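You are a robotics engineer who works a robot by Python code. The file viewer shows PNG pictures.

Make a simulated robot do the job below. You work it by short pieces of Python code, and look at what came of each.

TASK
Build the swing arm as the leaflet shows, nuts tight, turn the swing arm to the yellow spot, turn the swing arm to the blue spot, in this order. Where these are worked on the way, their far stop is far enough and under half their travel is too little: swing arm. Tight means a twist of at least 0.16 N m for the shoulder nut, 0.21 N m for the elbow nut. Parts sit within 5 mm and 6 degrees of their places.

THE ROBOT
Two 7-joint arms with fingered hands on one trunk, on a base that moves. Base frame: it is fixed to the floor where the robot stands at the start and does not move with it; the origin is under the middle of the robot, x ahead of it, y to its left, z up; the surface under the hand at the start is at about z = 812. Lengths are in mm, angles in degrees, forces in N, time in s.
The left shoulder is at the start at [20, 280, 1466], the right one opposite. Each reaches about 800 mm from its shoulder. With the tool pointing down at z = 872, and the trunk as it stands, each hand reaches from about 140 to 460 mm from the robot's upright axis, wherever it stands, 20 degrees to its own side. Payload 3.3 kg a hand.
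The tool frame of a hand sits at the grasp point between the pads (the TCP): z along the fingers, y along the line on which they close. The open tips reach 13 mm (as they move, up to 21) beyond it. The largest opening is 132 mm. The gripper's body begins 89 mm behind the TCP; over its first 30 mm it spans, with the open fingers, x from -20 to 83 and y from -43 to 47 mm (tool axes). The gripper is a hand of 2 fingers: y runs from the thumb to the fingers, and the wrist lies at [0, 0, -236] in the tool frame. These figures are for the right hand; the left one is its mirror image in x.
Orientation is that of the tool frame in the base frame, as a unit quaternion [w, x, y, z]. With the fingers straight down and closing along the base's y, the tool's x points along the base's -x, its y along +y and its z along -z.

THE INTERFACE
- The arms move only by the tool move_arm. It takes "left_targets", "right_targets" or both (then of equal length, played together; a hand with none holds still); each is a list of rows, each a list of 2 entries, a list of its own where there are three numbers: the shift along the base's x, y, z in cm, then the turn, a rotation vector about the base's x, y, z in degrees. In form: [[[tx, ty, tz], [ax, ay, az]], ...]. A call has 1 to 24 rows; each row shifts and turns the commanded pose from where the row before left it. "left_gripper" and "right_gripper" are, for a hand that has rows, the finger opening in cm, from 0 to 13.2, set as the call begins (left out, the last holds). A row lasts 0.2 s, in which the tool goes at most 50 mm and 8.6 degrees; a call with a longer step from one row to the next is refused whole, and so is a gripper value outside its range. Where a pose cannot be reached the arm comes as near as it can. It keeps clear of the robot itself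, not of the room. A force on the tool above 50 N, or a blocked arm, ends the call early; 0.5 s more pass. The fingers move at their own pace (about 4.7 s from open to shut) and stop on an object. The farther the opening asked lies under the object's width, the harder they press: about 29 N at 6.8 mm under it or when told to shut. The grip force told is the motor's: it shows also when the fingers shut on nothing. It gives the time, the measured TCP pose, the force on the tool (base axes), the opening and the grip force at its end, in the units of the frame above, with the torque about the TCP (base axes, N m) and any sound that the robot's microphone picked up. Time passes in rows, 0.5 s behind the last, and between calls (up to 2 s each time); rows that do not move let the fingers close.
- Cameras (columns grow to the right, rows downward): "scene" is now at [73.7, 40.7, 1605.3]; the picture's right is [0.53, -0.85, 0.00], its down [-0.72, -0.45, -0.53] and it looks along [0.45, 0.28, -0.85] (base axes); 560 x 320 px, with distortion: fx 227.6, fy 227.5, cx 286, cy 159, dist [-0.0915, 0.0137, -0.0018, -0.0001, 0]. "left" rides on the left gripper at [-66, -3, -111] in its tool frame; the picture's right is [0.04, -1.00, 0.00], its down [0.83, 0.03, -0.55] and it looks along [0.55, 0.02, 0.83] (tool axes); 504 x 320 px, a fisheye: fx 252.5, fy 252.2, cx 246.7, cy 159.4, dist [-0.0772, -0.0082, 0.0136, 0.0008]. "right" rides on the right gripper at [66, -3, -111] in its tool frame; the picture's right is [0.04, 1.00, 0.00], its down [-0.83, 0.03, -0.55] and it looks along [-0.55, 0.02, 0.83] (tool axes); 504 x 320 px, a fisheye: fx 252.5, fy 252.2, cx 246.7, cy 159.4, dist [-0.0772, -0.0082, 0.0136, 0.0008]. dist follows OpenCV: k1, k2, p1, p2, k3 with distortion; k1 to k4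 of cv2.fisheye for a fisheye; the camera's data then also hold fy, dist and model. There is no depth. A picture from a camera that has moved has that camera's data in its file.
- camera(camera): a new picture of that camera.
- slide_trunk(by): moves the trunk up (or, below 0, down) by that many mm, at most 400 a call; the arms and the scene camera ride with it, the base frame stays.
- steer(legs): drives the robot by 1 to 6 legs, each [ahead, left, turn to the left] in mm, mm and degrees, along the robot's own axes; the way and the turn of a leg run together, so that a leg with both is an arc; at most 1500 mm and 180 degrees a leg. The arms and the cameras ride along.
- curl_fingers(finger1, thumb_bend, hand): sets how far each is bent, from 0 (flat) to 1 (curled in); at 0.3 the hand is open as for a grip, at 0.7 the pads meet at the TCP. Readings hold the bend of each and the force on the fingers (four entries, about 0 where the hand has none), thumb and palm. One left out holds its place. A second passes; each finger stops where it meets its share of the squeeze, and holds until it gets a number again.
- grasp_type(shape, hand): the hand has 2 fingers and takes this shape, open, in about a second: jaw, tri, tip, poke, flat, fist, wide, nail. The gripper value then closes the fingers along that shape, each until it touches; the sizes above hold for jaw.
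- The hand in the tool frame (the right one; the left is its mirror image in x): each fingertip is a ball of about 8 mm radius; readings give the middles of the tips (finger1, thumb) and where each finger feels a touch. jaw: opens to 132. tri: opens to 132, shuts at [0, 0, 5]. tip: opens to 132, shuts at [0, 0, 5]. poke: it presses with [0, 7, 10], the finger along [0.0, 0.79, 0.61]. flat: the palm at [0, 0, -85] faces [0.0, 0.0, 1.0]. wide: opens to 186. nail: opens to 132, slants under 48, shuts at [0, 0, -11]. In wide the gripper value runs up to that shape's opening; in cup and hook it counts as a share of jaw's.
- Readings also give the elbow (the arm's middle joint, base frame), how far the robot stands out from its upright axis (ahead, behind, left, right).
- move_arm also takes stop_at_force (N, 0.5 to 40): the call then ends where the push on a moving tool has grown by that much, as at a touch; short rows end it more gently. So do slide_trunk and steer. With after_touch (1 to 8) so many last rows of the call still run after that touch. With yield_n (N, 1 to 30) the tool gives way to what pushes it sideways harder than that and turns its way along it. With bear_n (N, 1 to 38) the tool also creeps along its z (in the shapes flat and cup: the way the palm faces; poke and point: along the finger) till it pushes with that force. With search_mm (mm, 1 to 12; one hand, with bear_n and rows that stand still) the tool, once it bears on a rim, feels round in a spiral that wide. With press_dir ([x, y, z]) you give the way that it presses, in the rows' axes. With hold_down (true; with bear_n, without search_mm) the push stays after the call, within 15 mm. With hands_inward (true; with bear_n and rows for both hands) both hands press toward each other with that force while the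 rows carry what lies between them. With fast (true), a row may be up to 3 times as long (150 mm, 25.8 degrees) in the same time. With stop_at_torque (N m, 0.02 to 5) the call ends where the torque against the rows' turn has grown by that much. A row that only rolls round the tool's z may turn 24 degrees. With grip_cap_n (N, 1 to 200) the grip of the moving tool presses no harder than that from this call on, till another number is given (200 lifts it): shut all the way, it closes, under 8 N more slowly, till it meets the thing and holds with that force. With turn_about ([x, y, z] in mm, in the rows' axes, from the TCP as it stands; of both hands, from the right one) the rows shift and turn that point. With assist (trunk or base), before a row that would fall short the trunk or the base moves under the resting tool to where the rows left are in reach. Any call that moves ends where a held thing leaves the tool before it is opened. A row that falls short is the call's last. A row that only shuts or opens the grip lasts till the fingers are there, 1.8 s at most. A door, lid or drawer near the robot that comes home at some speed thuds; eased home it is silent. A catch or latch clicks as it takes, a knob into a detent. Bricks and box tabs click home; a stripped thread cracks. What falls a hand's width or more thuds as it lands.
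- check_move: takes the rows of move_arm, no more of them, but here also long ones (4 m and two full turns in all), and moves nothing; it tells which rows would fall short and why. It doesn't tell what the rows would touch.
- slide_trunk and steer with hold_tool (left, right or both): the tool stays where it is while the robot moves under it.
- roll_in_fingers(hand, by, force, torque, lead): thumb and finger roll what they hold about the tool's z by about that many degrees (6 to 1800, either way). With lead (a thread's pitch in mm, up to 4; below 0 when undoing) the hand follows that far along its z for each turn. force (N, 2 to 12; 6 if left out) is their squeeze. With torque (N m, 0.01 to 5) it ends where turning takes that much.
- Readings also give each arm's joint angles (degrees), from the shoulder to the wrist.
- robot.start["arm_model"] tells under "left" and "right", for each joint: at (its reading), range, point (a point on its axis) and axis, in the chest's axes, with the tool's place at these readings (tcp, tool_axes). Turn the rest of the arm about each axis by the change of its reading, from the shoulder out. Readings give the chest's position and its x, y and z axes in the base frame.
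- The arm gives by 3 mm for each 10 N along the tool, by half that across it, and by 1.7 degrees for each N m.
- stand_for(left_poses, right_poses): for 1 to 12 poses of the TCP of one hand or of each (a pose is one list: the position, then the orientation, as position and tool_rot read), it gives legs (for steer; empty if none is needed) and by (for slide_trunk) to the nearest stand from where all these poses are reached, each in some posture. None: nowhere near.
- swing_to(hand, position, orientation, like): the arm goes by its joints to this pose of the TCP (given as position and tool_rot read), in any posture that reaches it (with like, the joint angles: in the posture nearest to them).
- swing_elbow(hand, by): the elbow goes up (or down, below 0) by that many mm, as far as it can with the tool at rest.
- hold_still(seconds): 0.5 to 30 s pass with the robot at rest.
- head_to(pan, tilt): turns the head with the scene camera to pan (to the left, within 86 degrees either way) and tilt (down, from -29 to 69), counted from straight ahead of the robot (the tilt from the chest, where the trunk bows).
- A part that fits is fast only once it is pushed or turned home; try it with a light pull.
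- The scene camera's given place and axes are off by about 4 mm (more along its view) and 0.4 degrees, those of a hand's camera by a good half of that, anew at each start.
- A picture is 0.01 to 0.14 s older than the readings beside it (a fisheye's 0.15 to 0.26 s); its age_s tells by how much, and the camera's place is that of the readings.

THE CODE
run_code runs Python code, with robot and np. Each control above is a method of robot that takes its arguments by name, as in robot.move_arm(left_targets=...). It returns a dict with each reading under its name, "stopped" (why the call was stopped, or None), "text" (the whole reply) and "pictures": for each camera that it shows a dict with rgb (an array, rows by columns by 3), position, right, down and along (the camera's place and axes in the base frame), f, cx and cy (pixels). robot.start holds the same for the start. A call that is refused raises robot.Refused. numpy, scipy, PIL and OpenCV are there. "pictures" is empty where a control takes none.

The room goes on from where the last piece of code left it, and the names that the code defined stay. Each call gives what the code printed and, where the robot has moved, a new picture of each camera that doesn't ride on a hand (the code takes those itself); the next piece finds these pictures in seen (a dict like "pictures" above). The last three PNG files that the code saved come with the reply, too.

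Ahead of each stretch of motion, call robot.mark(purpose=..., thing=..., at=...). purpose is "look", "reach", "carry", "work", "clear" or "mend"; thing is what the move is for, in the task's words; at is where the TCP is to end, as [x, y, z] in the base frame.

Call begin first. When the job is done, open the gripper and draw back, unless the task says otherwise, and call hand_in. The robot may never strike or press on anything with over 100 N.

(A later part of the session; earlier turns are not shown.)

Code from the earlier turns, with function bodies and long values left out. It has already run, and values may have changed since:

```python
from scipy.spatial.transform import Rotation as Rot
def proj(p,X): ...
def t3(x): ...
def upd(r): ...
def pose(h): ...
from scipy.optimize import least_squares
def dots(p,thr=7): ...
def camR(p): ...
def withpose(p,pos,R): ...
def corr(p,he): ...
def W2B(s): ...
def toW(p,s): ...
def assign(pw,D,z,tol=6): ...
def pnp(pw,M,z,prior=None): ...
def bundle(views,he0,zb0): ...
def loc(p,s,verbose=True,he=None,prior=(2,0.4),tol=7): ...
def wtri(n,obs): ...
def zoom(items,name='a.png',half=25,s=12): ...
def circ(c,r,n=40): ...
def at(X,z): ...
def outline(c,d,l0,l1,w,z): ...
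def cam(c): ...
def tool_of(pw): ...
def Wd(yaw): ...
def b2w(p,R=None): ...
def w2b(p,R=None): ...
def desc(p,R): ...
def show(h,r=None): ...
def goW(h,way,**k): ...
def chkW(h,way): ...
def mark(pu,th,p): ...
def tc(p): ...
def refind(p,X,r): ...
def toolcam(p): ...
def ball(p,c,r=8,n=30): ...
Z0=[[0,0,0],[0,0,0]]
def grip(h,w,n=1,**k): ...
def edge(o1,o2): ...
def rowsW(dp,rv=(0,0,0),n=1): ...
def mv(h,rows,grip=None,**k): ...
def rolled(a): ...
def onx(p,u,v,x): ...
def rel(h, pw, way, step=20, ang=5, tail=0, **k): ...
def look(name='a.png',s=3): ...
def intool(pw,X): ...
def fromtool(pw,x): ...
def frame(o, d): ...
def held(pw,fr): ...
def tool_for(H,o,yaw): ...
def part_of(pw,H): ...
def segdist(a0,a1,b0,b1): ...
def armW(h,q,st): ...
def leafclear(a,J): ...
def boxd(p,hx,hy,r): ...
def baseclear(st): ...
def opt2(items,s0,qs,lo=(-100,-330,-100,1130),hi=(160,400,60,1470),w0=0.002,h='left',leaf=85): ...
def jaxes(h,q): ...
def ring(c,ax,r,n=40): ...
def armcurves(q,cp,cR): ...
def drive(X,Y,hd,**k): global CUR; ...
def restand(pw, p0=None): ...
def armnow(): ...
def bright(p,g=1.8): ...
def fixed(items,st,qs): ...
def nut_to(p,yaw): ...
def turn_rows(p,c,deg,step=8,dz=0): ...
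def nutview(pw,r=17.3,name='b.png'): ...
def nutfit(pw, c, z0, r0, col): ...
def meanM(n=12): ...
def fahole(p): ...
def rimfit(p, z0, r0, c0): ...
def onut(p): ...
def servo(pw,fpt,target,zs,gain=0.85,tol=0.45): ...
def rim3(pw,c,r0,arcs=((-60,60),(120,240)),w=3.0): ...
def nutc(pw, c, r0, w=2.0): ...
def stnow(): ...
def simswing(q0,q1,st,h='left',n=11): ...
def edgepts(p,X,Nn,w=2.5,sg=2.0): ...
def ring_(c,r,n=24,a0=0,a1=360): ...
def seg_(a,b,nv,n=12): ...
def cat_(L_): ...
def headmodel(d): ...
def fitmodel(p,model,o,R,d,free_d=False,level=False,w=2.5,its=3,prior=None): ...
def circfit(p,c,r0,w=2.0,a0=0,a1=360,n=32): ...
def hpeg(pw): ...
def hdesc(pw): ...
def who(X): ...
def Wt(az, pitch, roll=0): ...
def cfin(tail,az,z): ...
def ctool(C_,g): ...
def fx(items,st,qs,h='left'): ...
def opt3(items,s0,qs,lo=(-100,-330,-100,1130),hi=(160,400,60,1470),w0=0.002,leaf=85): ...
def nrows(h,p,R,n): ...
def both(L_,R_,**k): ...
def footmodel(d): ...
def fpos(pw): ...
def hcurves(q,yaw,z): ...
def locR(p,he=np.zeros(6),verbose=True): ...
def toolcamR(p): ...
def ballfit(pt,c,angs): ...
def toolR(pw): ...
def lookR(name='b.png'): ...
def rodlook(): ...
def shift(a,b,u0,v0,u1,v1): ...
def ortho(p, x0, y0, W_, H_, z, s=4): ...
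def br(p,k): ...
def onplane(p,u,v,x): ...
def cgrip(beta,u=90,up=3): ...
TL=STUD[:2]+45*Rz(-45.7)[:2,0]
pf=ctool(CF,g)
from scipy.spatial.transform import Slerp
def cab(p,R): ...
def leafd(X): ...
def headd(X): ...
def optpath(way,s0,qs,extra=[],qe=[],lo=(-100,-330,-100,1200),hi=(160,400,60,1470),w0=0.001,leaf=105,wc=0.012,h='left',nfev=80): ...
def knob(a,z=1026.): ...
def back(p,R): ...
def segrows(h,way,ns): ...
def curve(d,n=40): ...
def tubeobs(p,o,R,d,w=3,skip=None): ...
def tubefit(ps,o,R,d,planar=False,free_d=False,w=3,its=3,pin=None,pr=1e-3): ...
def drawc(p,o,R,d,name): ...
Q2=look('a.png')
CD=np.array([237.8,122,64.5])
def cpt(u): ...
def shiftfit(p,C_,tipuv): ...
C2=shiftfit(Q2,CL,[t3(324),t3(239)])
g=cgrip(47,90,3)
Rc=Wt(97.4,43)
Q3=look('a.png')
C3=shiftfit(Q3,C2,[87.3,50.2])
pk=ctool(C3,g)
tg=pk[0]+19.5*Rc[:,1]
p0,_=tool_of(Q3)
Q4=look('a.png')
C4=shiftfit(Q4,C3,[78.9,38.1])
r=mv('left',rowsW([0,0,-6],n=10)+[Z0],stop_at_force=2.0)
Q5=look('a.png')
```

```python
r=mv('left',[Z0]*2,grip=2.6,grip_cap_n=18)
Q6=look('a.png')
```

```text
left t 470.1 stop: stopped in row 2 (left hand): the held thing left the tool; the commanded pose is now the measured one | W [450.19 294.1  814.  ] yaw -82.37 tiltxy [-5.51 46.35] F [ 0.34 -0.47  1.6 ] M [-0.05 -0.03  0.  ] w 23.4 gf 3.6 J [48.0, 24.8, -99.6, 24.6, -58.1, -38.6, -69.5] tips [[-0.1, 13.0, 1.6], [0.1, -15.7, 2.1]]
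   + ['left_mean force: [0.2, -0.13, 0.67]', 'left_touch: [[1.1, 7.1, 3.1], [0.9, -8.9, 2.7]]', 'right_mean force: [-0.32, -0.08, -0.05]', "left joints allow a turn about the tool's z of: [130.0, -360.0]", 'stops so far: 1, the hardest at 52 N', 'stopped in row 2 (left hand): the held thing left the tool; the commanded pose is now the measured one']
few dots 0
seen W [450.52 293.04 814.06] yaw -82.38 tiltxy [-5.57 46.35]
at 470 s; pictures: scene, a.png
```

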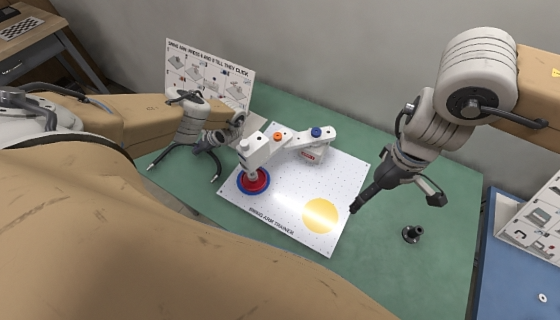

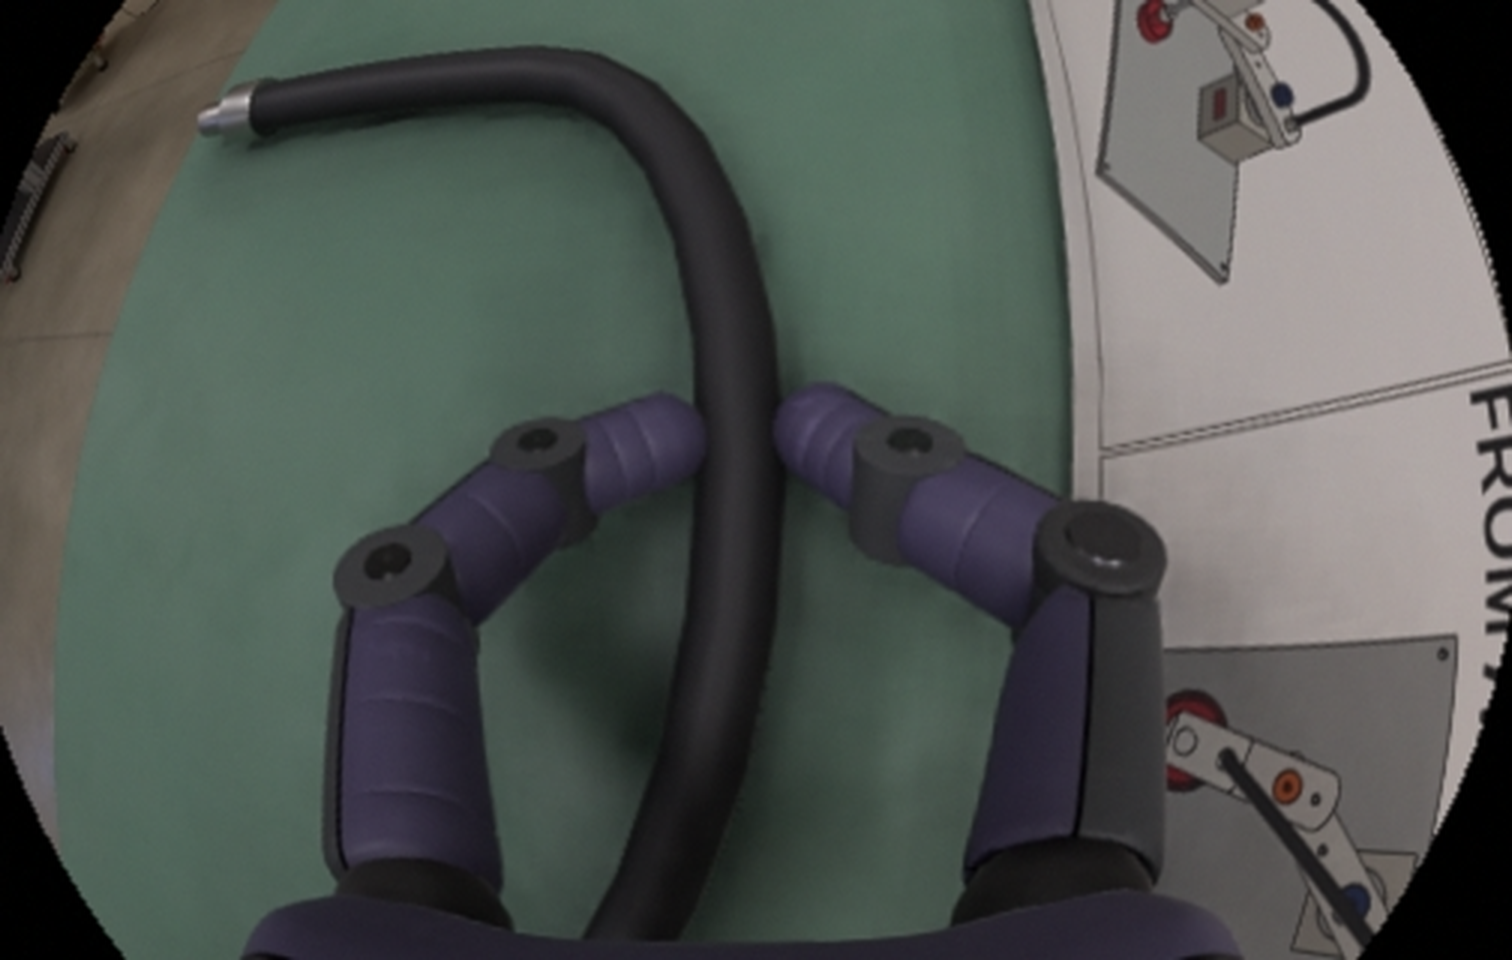

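```python
r=mv('left',[Z0]*2,grip=3.0)
Q7=look('a.png')
C5=shiftfit(Q7,(C4[0]+[-21,-2,0],C4[1]),[t3(199),t3(125)]); print('hose in tool',intool(Q7,C5[0]+C5[1]@cpt(90)[0]),'tips z over hose',[fromtool(Q7,t_)[2]-(C5[0]+C5[1]@cpt(90)[0])[2] for t_ in Q7['tips']])
```

```text
left t 471.4 stop: None | W [450.13 294.23 813.8 ] yaw -82.31 tiltxy [-5.43 46.42] F [ 0.2 -0.3  0.9] M [ 0.04 -0.03 -0.01] w 30.0 gf 0.1 J [48.0, 24.8, -99.6, 24.5, -58.0, -38.5, -69.6] tips [[-0.2, 21.0, 5.5], [0.0, -22.8, 4.8]]
   + ['left_mean force: [0.16, -0.22, 0.13]', 'left_touch: [-, [5.3, -24.4, 14.0]]', 'right_mean force: [-0.14, 0.08, 0.31]', "left joints allow a turn about the tool's z of: [130.0, -360.0]", 'stops so far: 1, the hardest at 52 N']
few dots 0
seen W [450.48 293.15 813.85] yaw -82.36 tiltxy [-5.57 46.34]
shift [ 0.23 -1.98 -0.61 -1.02] 35 0.36
hose in tool [ 1.74 -0.8   5.5 ] tips z over hose [np.float64(1.4164171129469878), np.float64(1.7459699641901807)]
at 471 s; pictures: scene, a.png
```

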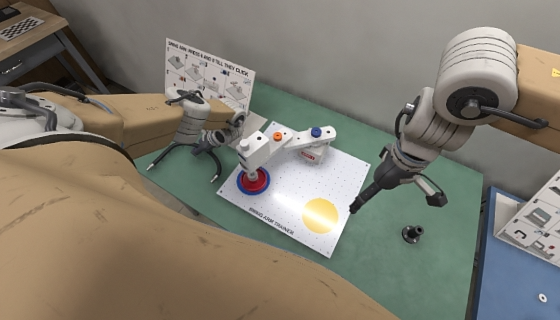

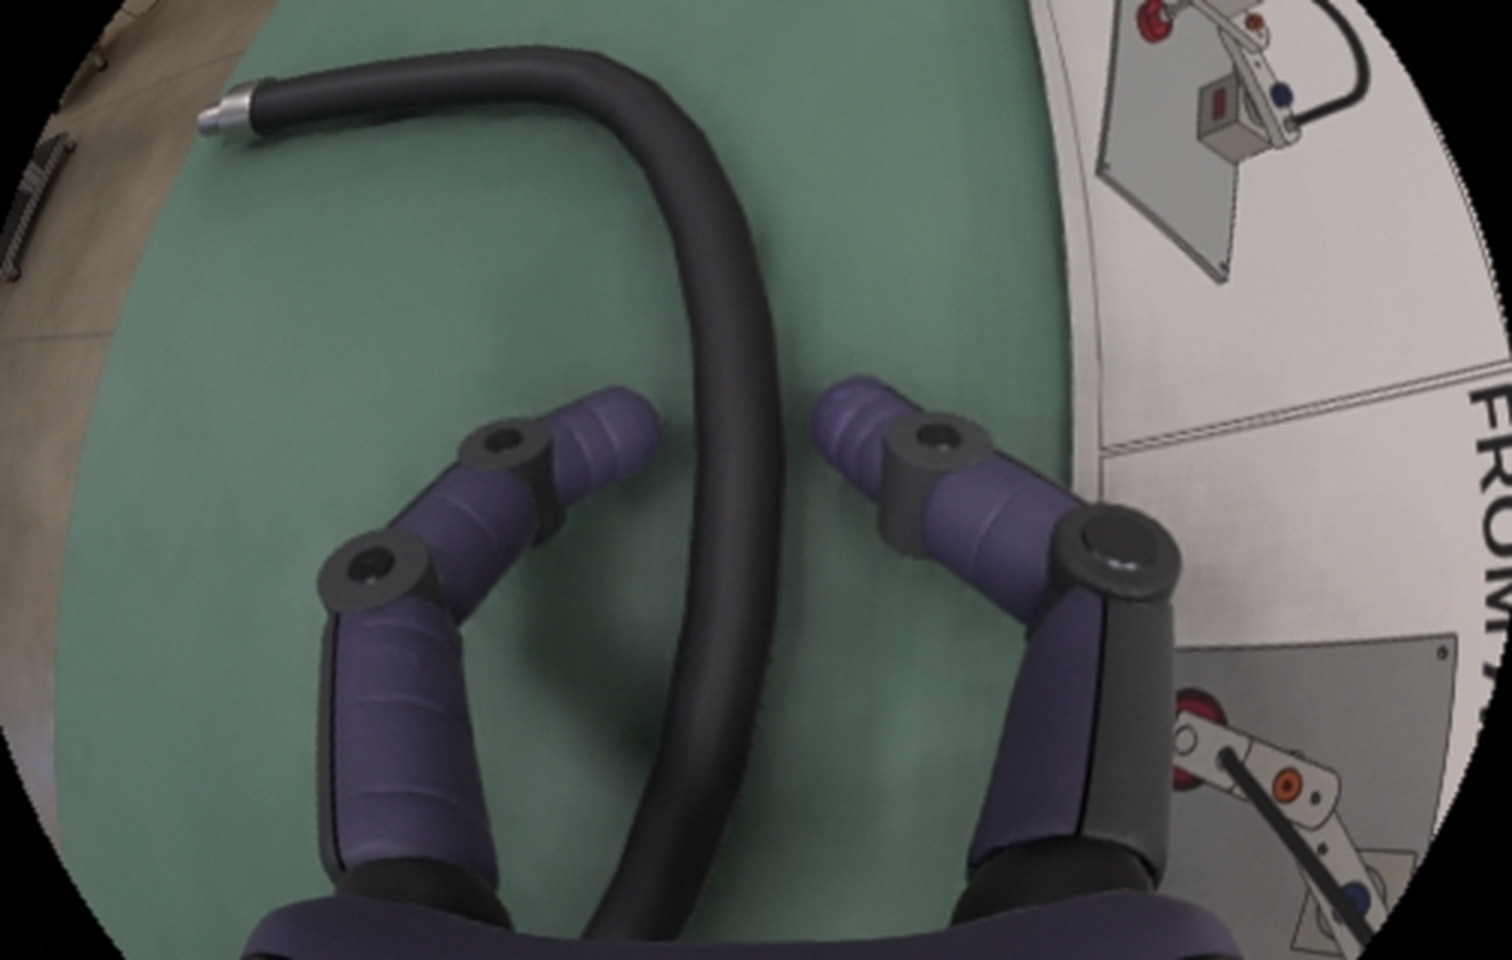

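```python
r=mv('left',[Z0]*3,grip=0.4,grip_cap_n=18)
Q8=look('a.png')
C6=shiftfit(Q8,C5,[t3(199),t3(125)]); print('hose in tool',intool(Q8,C6[0]+C6[1]@cpt(90)[0]),'tips z over hose',[fromtool(Q8,t_)[2]-(C6[0]+C6[1]@cpt(90)[0])[2] for t_ in Q8['tips']])
```

```text
left t 473.9 stop: None | W [450.26 294.29 814.  ] yaw -82.24 tiltxy [-5.55 46.37] F [-1.18  0.28  3.4 ] M [ 0.   -0.02  0.  ] w 12.2 gf 12.3 J [47.9, 24.4, -99.5, 23.6, -57.8, -38.4, -70.2] tips [[0.3, 14.0, 4.8], [0.1, -13.1, 4.1]]
   + ['left_mean force: [0.27, -0.03, 1.86]', 'left_touch: [[-0.7, 8.1, 6.3], [2.1, -8.6, 6.3]]', 'right_mean force: [0.1, 0.01, -0.18]', "left joints allow a turn about the tool's z of: [130.0, -360.0]", 'stops so far: 1, the hardest at 52 N']
few dots 0
seen W [450.62 293.32 814.  ] yaw -82.36 tiltxy [-5.61 46.41]
shift [-1.1  -0.88  0.46 -0.43] 38 0.41
hose in tool [2.11 0.57 4.65] tips z over hose [np.float64(1.2261060268194797), np.float64(1.8386699747754847)]
at 474 s; pictures: scene, a.png
```

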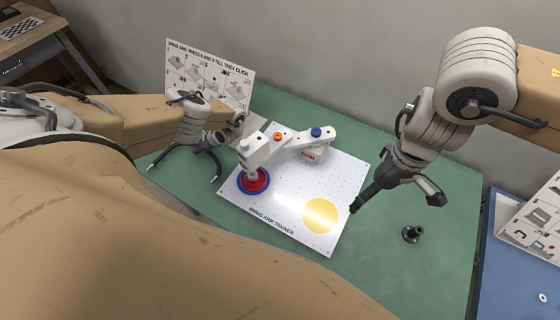

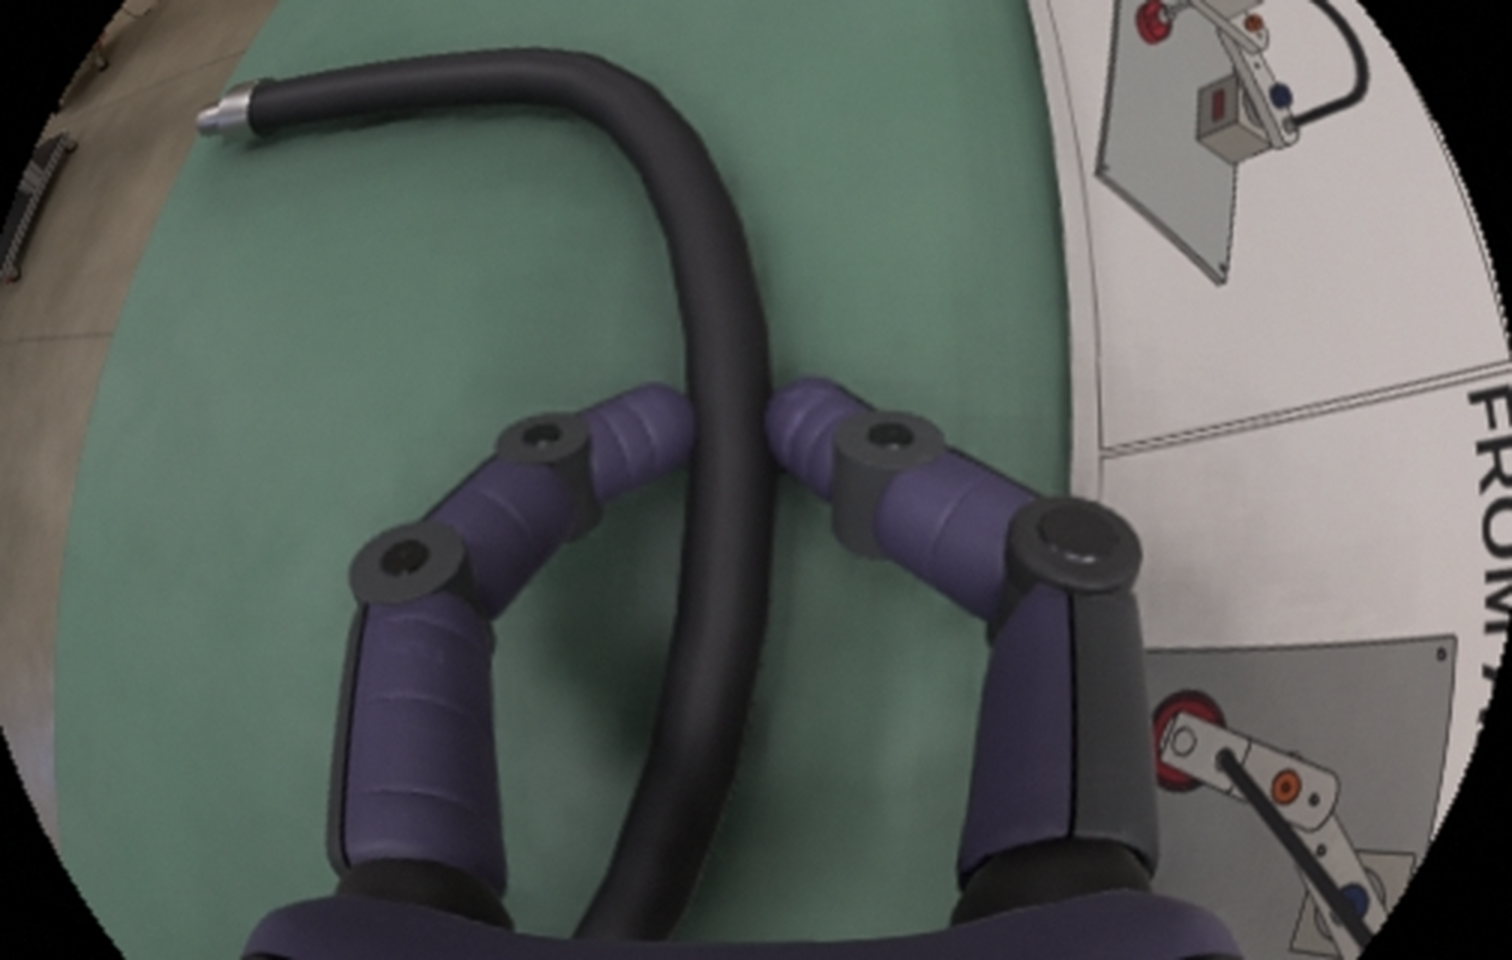

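```python
HC0=held(Q8,C6)
mark('carry','cable',pf[0])
r=mv('left',rowsW([0,0,3],n=3)+rowsW([0,0,15],n=5)+[Z0]*3)
Q9=look('a.png')
zoom([(Q8,75,38),(Q9,75,38),(Q8,243,140),(Q9,243,140)],'c.png',24,8)
```

```text
left t 476.2 stop: None | W [449.69 294.2  832.9 ] yaw -82.15 tiltxy [-5.41 46.36] F [ 0.95 -0.07 -1.3 ] M [ 0.01 -0.02  0.03] w 11.5 gf 18.1 J [50.8, 29.9, -99.9, 35.7, -64.1, -41.4, -63.1] tips [[0.3, 14.0, 4.8], [-0.2, -11.8, 4.4]]
   + ['left_mean force: [0.2, -0.18, -0.73]', 'left_touch: [[1.4, 8.4, 5.8], [0.2, -6.3, 4.3]]', 'right_mean force: [-0.12, 0.2, 0.31]', "left joints allow a turn about the tool's z of: [130.0, -360.0]", 'stops so far: 1, the hardest at 52 N']
few dots 0
seen W [451.33 295.25 830.67] yaw -82.29 tiltxy [-5.39 46.25]
at 476 s; pictures: scene, a.png, c.png
```

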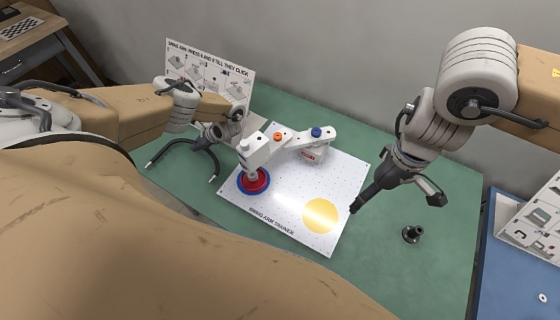

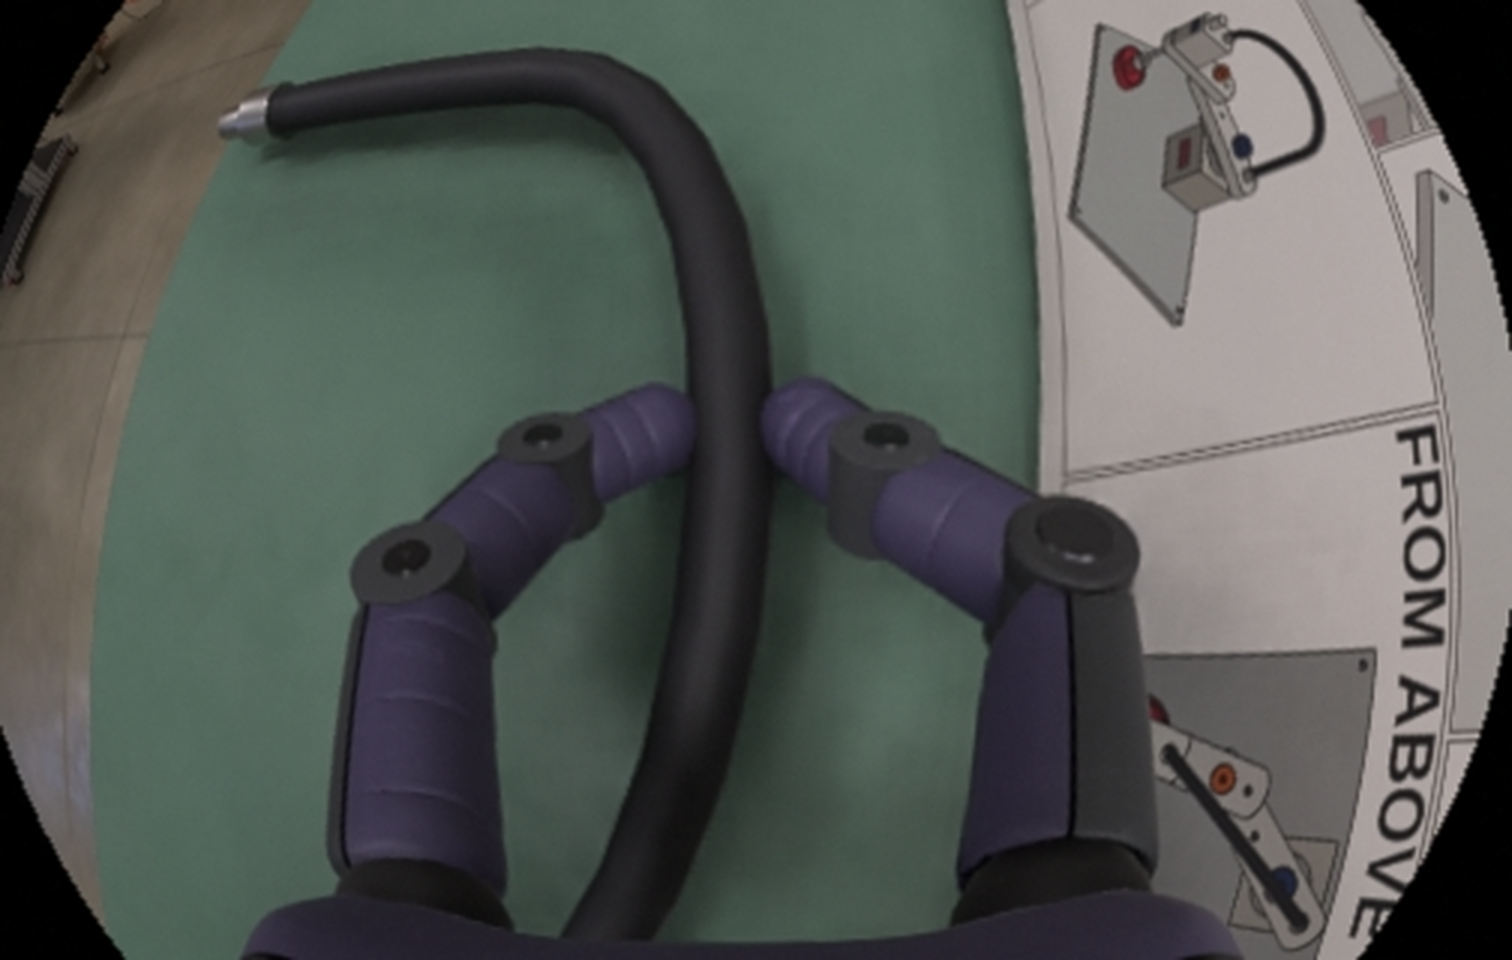

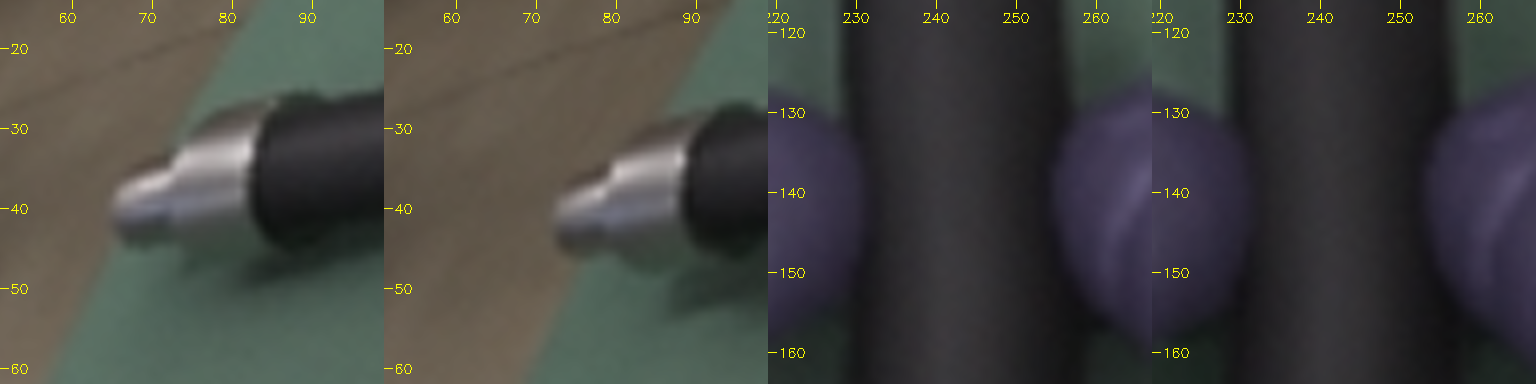

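```python
def tipobs(p,o,R,c):
    # end of a plug seen as a ball of 4.3 mm: fit the centre to its outer half
    X=o+R@(np.array(c)+[0,4.3,0]); V=X-p['position']; V/=np.linalg.norm(V); a=-R[:,1]+V*(V@R[:,1]); a/=np.linalg.norm(a)
    e=edgepts(p,[X+4.3*a+s*np.cross(V,a) for s in(-1.5,0,1.5)],[a]*3,4); return e[:,:2].mean(0),e[:,2].mean()
def cablefit(ps,C_,pin,tips=(),w=4,wp=1.0):
    G_=cpt(90)[0]; t=np.zeros(6); X,T_,_=curve(CD)
    def un(t): R=Rot.from_rotvec(np.radians(t[3:])).as_matrix()@C_[1]; return C_[0]+C_[1]@G_+t[:3]-R@G_,R
    for it in range(4):
        OB=[tubeobs(p,*un(t),CD,w if it<2 else 3) for p in ps]
        def f(t):
            o,R=un(t); es=[wp*(o+R@G_-pin),t*1e-3]
            for p,(ix,uv) in zip(ps,OB):
                if len(ix)==0 or (it==0 and len(tips)): continue
                a=proj(p,o+X[ix]@R.T); tt_=proj(p,o+(X[ix]+0.1*T_[ix])@R.T)-a; tt_/=np.linalg.norm(tt_,axis=1)[:,None]; e=uv-a; es.append(e[:,0]*tt_[:,1]-e[:,1]*tt_[:,0])
            for p,c,uv in tips: es.append(2*(proj(p,o+R@c)[0]-uv))
            if it==0: es.append(0.05*t)
            return np.concatenate(es)
        r=least_squares(f,t,loss='soft_l1',f_scale=0.5); t=r.x
    o,R=un(t); print('d',t.round(2),[len(i) for i,_ in OB],np.median(np.abs(r.fun)).round(2),'| long',o.round(1),'short',(o+R@SP).round(1),'v',R[:,1].round(3)); return o,R
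SP=np.array([237.8,90,0]); LP=np.zeros(3)
GT=intool(Q8,C6[0]+C6[1]@cpt(90)[0])
cablefit([Q8],C6,fromtool(Q8,GT),[(Q8,LP,[65.5,41.2])])
C7=cablefit([Q9],part_of(Q9,HC0),fromtool(Q9,GT),[(Q9,LP,[72.8,42.3])]); drawc(Q9,*C7,CD,'a.png')
g=HC0; CF=cfin(TL,142.9,900.6); pf=ctool(CF,g); p0,Ra=tool_of(Q9); print(pf[0],desc(*pf))
sl=Slerp([0,1],Rot.from_matrix([Ra,pf[1]]))
WP=[(0.04,[450,296,865]),(0.15,[445,290,925]),(0.3,[440,262,1000]),(0.45,[440,215,1070]),(0.6,[455,155,1128]),(0.75,[490,80,1160]),(0.9,[548,0,1166]),(1,pf[0]+[0,0,70])]
WAY=[(np.array(p,float),sl(s).as_matrix()) for s,p in WP]
CURVE=np.vstack([LP,curve(CD)[0],SP])
for p,R in WAY:
    o,Rc_=cab(p,R); X=o+CURVE@Rc_.T; wr=p-236*R[:,2]; print(p.round(),'long',X[0].round(),'short',X[-1].round(),'wrist',wr.round(),'leaf c %.0f w %.0f cam %.0f'%(leafd(X),leafd(wr),leafd(p+R@[-75,0,-115])),'head c %.0f w %.0f'%(headd(X),headd(wr)))
chkW('left',WAY+[pf])
```

```text
d [ 0.02  0.29  0.14 -1.    0.69  0.03] [35] 0.14 | long [266.1 387.2 813.4] short [354.  148.6 816.1] v [ 1.   -0.01 -0.03]
d [-0.22  0.28  0.19  0.43 -3.01 -1.15] [40] 0.13 | long [268.8 393.2 819.7] short [351.2 152.6 823. ] v [ 1.   -0.03  0.03]
[ 601.09  -73.82 1085.91] W [ 601.09  -73.82 1085.91] yaw -169.57 tiltxy [  9.81 -78.89]
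[450. 296. 865.] long [273. 401. 850.] short [344. 158. 870.] wrist [ 456.  136. 1038.] leaf c 85 w 165 cam 156 head c 116 w 90
[445. 290. 925.] long [292. 419. 873.] short [315. 175. 942.] wrist [ 408.  167. 1123.] leaf c 113 w 250 cam 204 head c 124 w 145
[ 440.  262. 1000.] long [330. 404. 897.] short [ 284.  188. 1023.] wrist [ 355.  207. 1213.] leaf c 130 w 342 cam 251 head c 136 w 243
[ 440.  215. 1070.] long [380. 346. 921.] short [ 269.  187. 1085.] wrist [ 324.  238. 1274.] leaf c 134 w 400 cam 276 head c 144 w 317
[ 455.  155. 1128.] long [445. 252. 946.] short [ 281.  171. 1123.] wrist [ 331.  256. 1301.] leaf c 124 w 409 cam 268 head c 138 w 346
[ 490.   80. 1160.] long [522. 126. 961.] short [ 328.  133. 1125.] wrist [ 381.  248. 1284.] leaf c 70 w 359 cam 222 head c 77 w 319
[ 548.    0. 1166.] long [609. -16. 969.] short [ 409.   77. 1095.] wrist [ 475.  215. 1230.] leaf c 153 w 251 cam 144 head c 66 w 260
[ 601.  -74. 1156.] long [ 672. -133.  971.] short [ 482.   10. 1061.] wrist [ 561.  158. 1177.] leaf c 199 w 151 cam 123 head c 28 w 200
every row is in reach
left fingertips at the last pose, as now bent (base frame): [[587.0, 161.0, 1069.0], [590.0, 161.0, 1095.0]]
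at 476 s; pictures: scene, a.png
```

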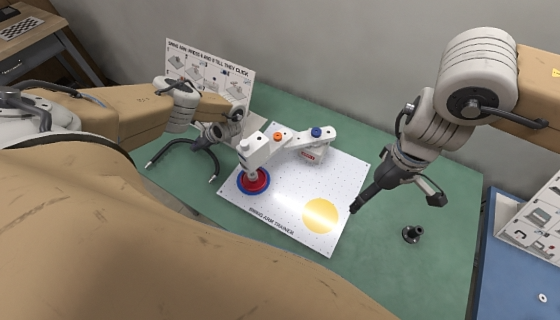

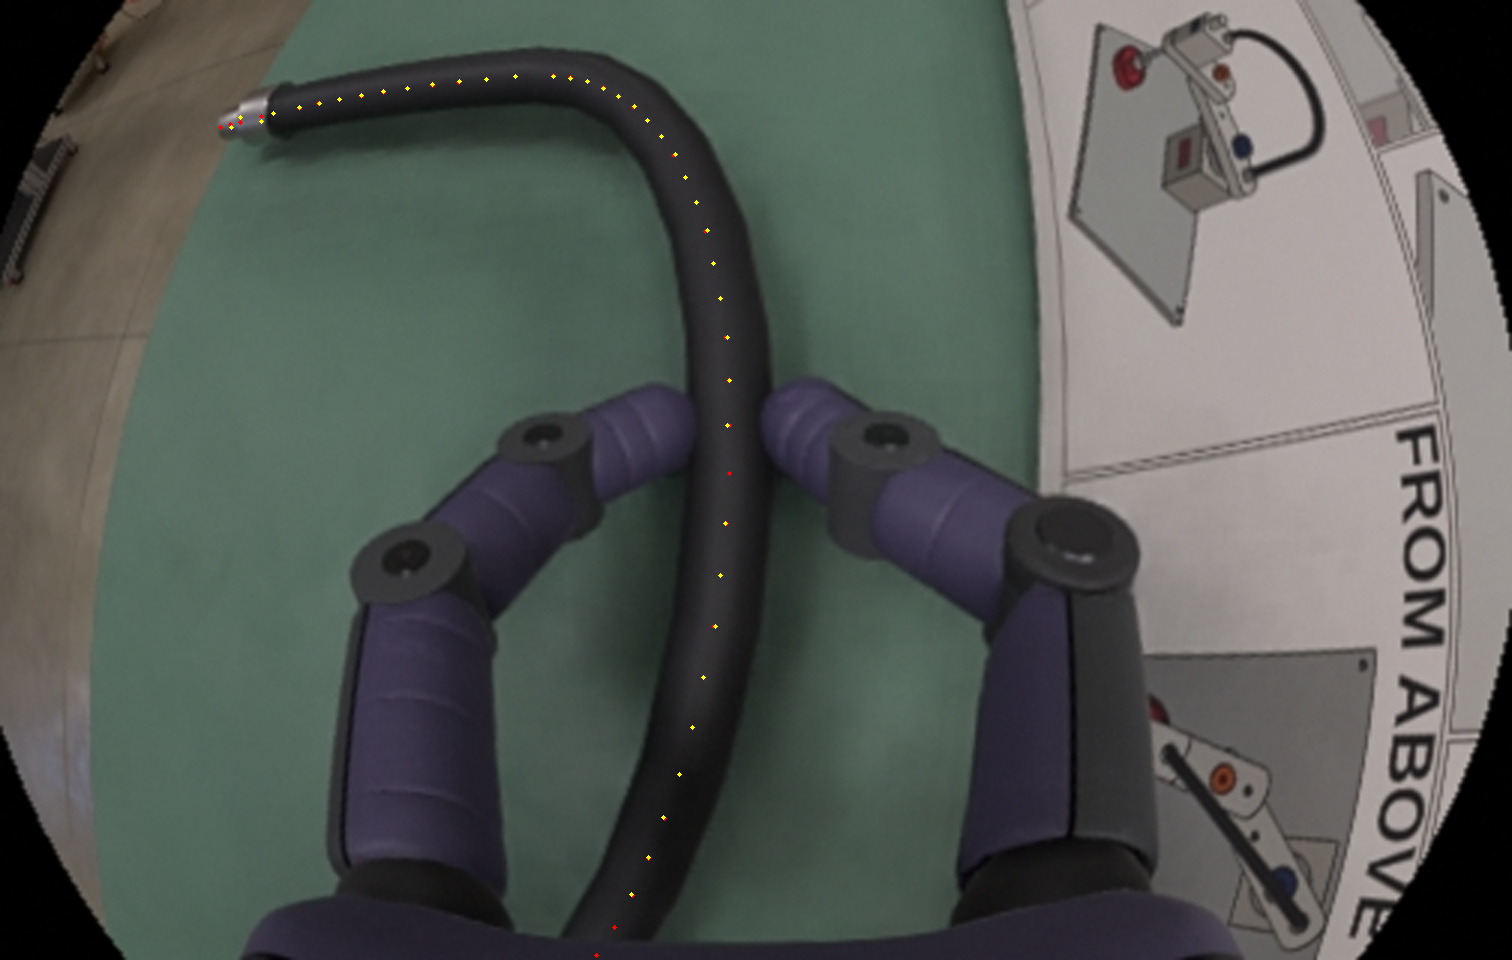

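```python
import inspect
print(len(WAY)); 
for p,R in WAY: print(np.round(p,1), np.round(R[:,2],2), np.round(R[:,1],2))
print(armnow())
```

```text
8
[450. 296. 865.] [-0.02  0.68 -0.73] [-1.   -0.07 -0.03]
[445. 290. 925.] [ 0.16  0.52 -0.84] [-0.99  0.1  -0.12]
[ 440.  262. 1000.] [ 0.36  0.23 -0.9 ] [-0.91  0.28 -0.29]
[ 440.  215. 1070.] [ 0.49 -0.1  -0.87] [-0.78  0.39 -0.49]
[ 455.  155. 1128.] [ 0.53 -0.43 -0.73] [-0.61  0.42 -0.68]
[ 490.   80. 1160.] [ 0.46 -0.71 -0.53] [-0.41  0.35 -0.84]
[ 548.    0. 1166.] [ 0.31 -0.91 -0.27] [-0.23  0.2  -0.95]
[ 601.1  -73.8 1155.9] [ 0.17 -0.98 -0.09] [-0.13  0.07 -0.99]
shoulder [ 140.   -2. 1373.] elbow [ 348.  110. 1201.] j5 [ 492.  114. 1062.] j6 [470. 121. 995.] leaf [340. 169. 169. 203.]
[[ 137.65  -68.39 1373.23]
 [ 140.3    -2.34 1373.28]
 [ 200.57   38.75 1325.24]
 [ 347.98  110.21 1200.61]
 [ 492.18  113.67 1062.16]
 [ 470.24  121.23  995.24]
 [ 465.09  161.12  957.73]]
at 476 s; pictures: none, as the robot has not moved
```

```python
from scipy.spatial.transform import Slerp
X,_,_=curve(CD); X=np.vstack([[0,0,0],X,[CD[0],90,0]])
p0,Ra=pose('left'); 
prev=(b2w(p0),WAY[0][1])
for p,R in WAY:
    for t in (0.5,1):
        pp=prev[0]*(1-t)+p*t; RR=Slerp([0,1],Rot.from_matrix([prev[1],R]))(t).as_matrix()
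        o,Rc=cab(pp,RR); Y=o+X@Rc.T
        print(pp.round(),'long',Y[0].round(),'short',Y[-1].round(),'leaf',round(leafd(Y)),'head',round(headd(Y)),'minz',Y[:,2].min().round(), 'wrist',(pp-236*RR[:,2]).round(), round(leafd(pp-np.outer(np.linspace(0,300,10),RR[:,2]))))
    prev=(p,R)
print(chkW('left',WAY))
```

```text
[450. 295. 849.] long [272. 400. 834.] short [343. 157. 853.] leaf 77 head 123 minz 834.0 wrist [ 456.  135. 1022.] 79
[450. 296. 865.] long [273. 401. 850.] short [344. 158. 870.] leaf 85 head 116 minz 850.0 wrist [ 456.  136. 1038.] 87
[448. 293. 895.] long [281. 412. 862.] short [329. 166. 907.] leaf 101 head 114 minz 862.0 wrist [ 431.  150. 1082.] 104
[445. 290. 925.] long [292. 419. 873.] short [315. 175. 942.] leaf 113 head 124 minz 873.0 wrist [ 408.  167. 1123.] 121
[442. 276. 962.] long [310. 414. 885.] short [298. 181. 984.] leaf 123 head 129 minz 885.0 wrist [ 379.  185. 1171.] 142
[ 440.  262. 1000.] long [330. 404. 897.] short [ 284.  188. 1023.] leaf 130 head 136 minz 897.0 wrist [ 355.  207. 1213.] 163
[ 440.  238. 1035.] long [355. 378. 908.] short [ 275.  187. 1056.] leaf 132 head 138 minz 908.0 wrist [ 337.  222. 1247.] 179
[ 440.  215. 1070.] long [380. 346. 921.] short [ 269.  187. 1085.] leaf 134 head 144 minz 921.0 wrist [ 324.  238. 1274.] 196
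[ 448.  185. 1099.] long [413. 302. 932.] short [ 273.  180. 1105.] leaf 128 head 141 minz 932.0 wrist [ 325.  248. 1290.] 204
[ 455.  155. 1128.] long [445. 252. 946.] short [ 281.  171. 1123.] leaf 124 head 138 minz 946.0 wrist [ 331.  256. 1301.] 211
[ 472.  118. 1144.] long [485. 191. 951.] short [ 303.  153. 1125.] leaf 97 head 111 minz 951.0 wrist [ 353.  254. 1295.] 204
[ 490.   80. 1160.] long [522. 126. 961.] short [ 328.  133. 1125.] leaf 70 head 77 minz 961.0 wrist [ 381.  248. 1284.] 204
[ 519.   40. 1163.] long [567.  56. 962.] short [ 367.  107. 1110.] leaf 87 head 67 minz 962.0 wrist [ 425.  235. 1258.] 197
[ 548.    0. 1166.] long [609. -16. 969.] short [ 409.   77. 1095.] leaf 153 head 66 minz 969.0 wrist [ 475.  215. 1230.] 194
[ 575.  -37. 1161.] long [641. -75. 969.] short [ 445.   45. 1078.] leaf 213 head 45 minz 969.0 wrist [ 517.  188. 1203.] 175
[ 601.  -74. 1156.] long [ 672. -133.  971.] short [ 482.   10. 1061.] leaf 199 head 28 minz 971.0 wrist [ 561.  158. 1177.] 144
every row is in reach
left fingertips at the last pose, as now bent (base frame): [[587.0, 161.0, 1139.0], [590.0, 161.0, 1165.0]]
{'stopped': None, 'text': 'every row is in reach\nleft fingertips at the last pose, as now bent (base frame): [[587.0, 161.0, 1139.0], [590.0, 161.0, 1165.0]]', 'every row is in reach': '', 'left fingertips at the last pose, as now bent (base frame)': [[587.0, 161.0, 1139.0], [590.0, 161.0, 1165.0]], 'pictures': {}}
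at 476 s; pictures: scene
```

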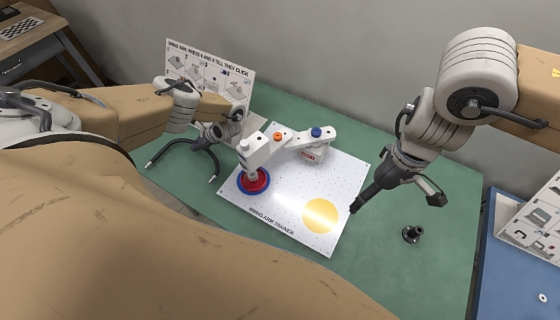

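```python
mark('carry','cable',WAY[-1][0])
r=goW('left',WAY[:5],step=18,ang=4)
armnow()
pa=look('a.png'); 
C_=cab(*tool_of(pa)); drawc(pa,*C_,CD,'a.png')
```

```text
left t 482.2 stop: None | W [ 456.46  155.89 1127.8 ] yaw -126.63 tiltxy [ 31.46 -25.34] F [-0.14 -0.59 -1.1 ] M [ 0.02 -0.04  0.03] w 11.1 gf 18.5 J [76.0, 108.3, -85.0, 120.0, -40.9, 16.3, -105.8] tips [[0.3, 14.0, 4.8], [-0.2, -11.8, 4.4]]
   + ['left_touch: [[1.1, 9.1, 6.0], [1.4, -7.3, 5.1]]', "left joints allow a turn about the tool's z of: [60.0, -280.0]", 'stops so far: 1, the hardest at 52 N']
shoulder [ 139.   -2. 1374.] elbow [  89.  285. 1392.] j5 [ 285.  265. 1360.] j6 [ 329.  253. 1305.] leaf [620. 478. 410. 281.]
dots 36 rms 0.13 dpos [-0.15  0.47  0.05] drotW [ 0.07 -0.07 -0.11] sd [0.9  0.68 0.36 0.08 0.11 0.05]
seen W [ 455.15  156.36 1128.36] yaw -126.89 tiltxy [ 31.46 -25.45]
at 482 s; pictures: scene, a.png
```

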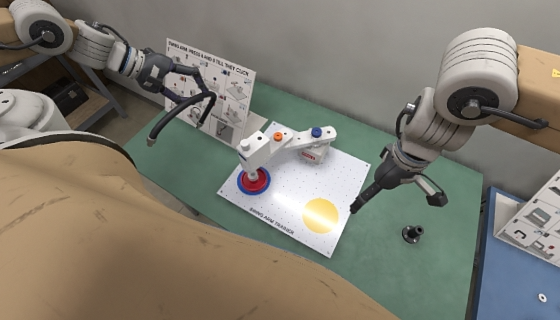

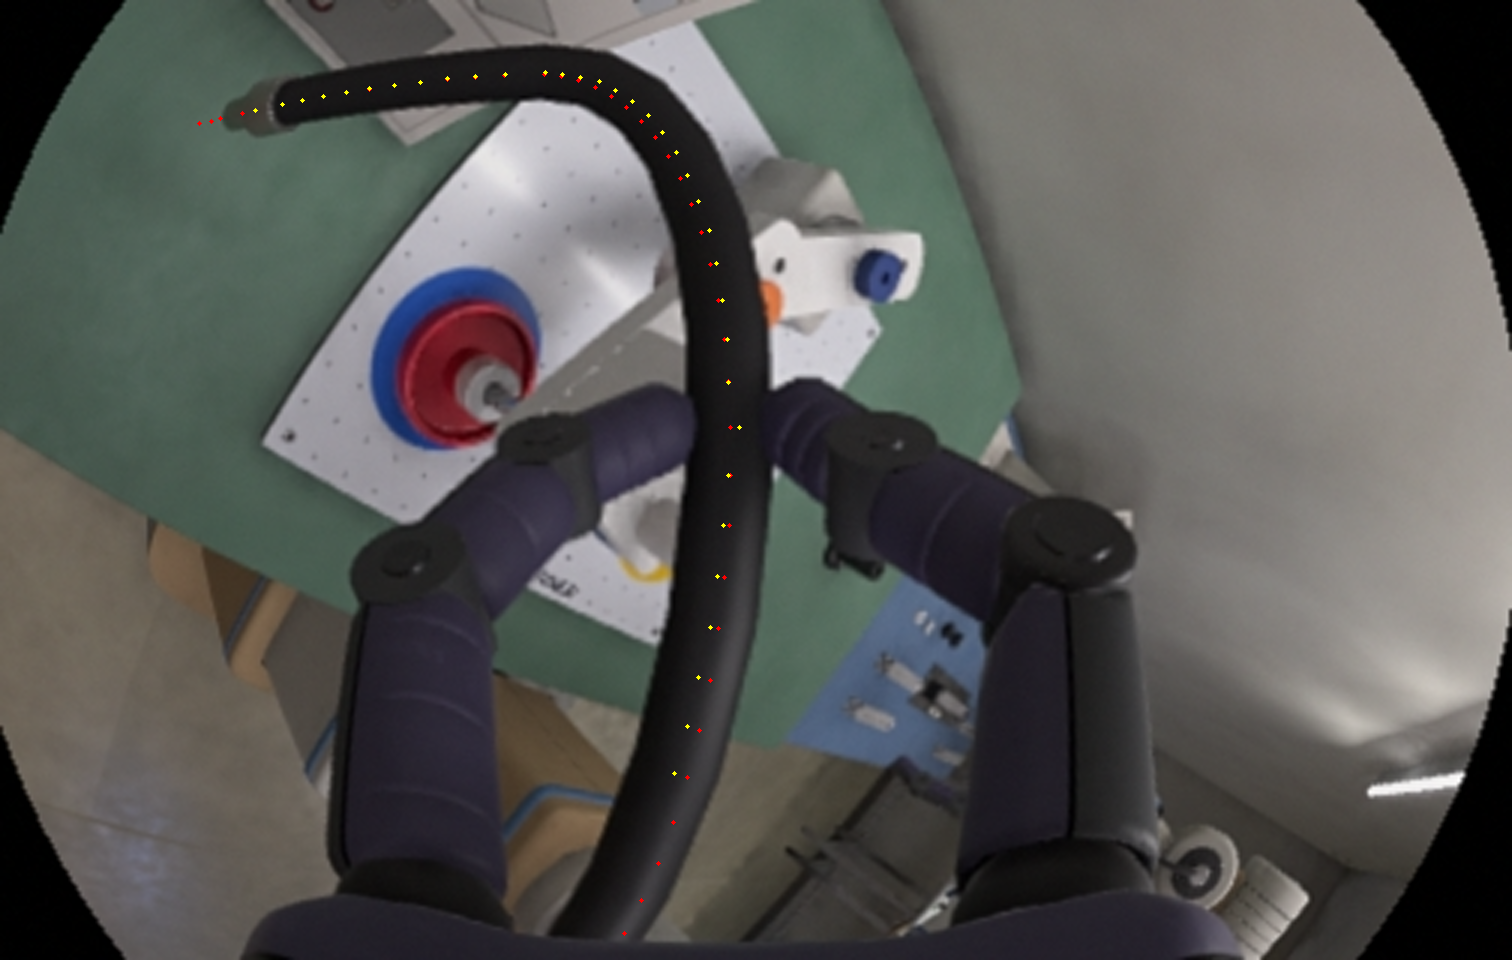

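```python
pb=lookR('b.png')
zoom([(pa,80,38)],'c.png',half=20,s=20)
C8=cablefit([pa],C_,fromtool(pa,GT),tips=[(pa,LP,[74.2,39.6])])
drawc(pa,*C8,CD,'a.png'); drawc(pb,*C8,CD,'b.png')
```

```text
dots 97 rms 0.18 dpos [-0.84  0.8   0.19] drotW [0.07 0.08 0.02] sd [0.49 0.5  0.14 0.06 0.06 0.03]
seenR W [ 439.47 -320.89 1076.94] yaw -120.23 tiltxy [ 0.03 -0.25]
d [ 0.18  0.44 -0.31 -2.28 -2.21  0.13] [40] 0.17 | long [451.4 247.2 941.7] short [ 282.   172.8 1116.1] v [ 0.46 -0.44  0.78]
at 482 s; pictures: c.png, a.png, b.png
```

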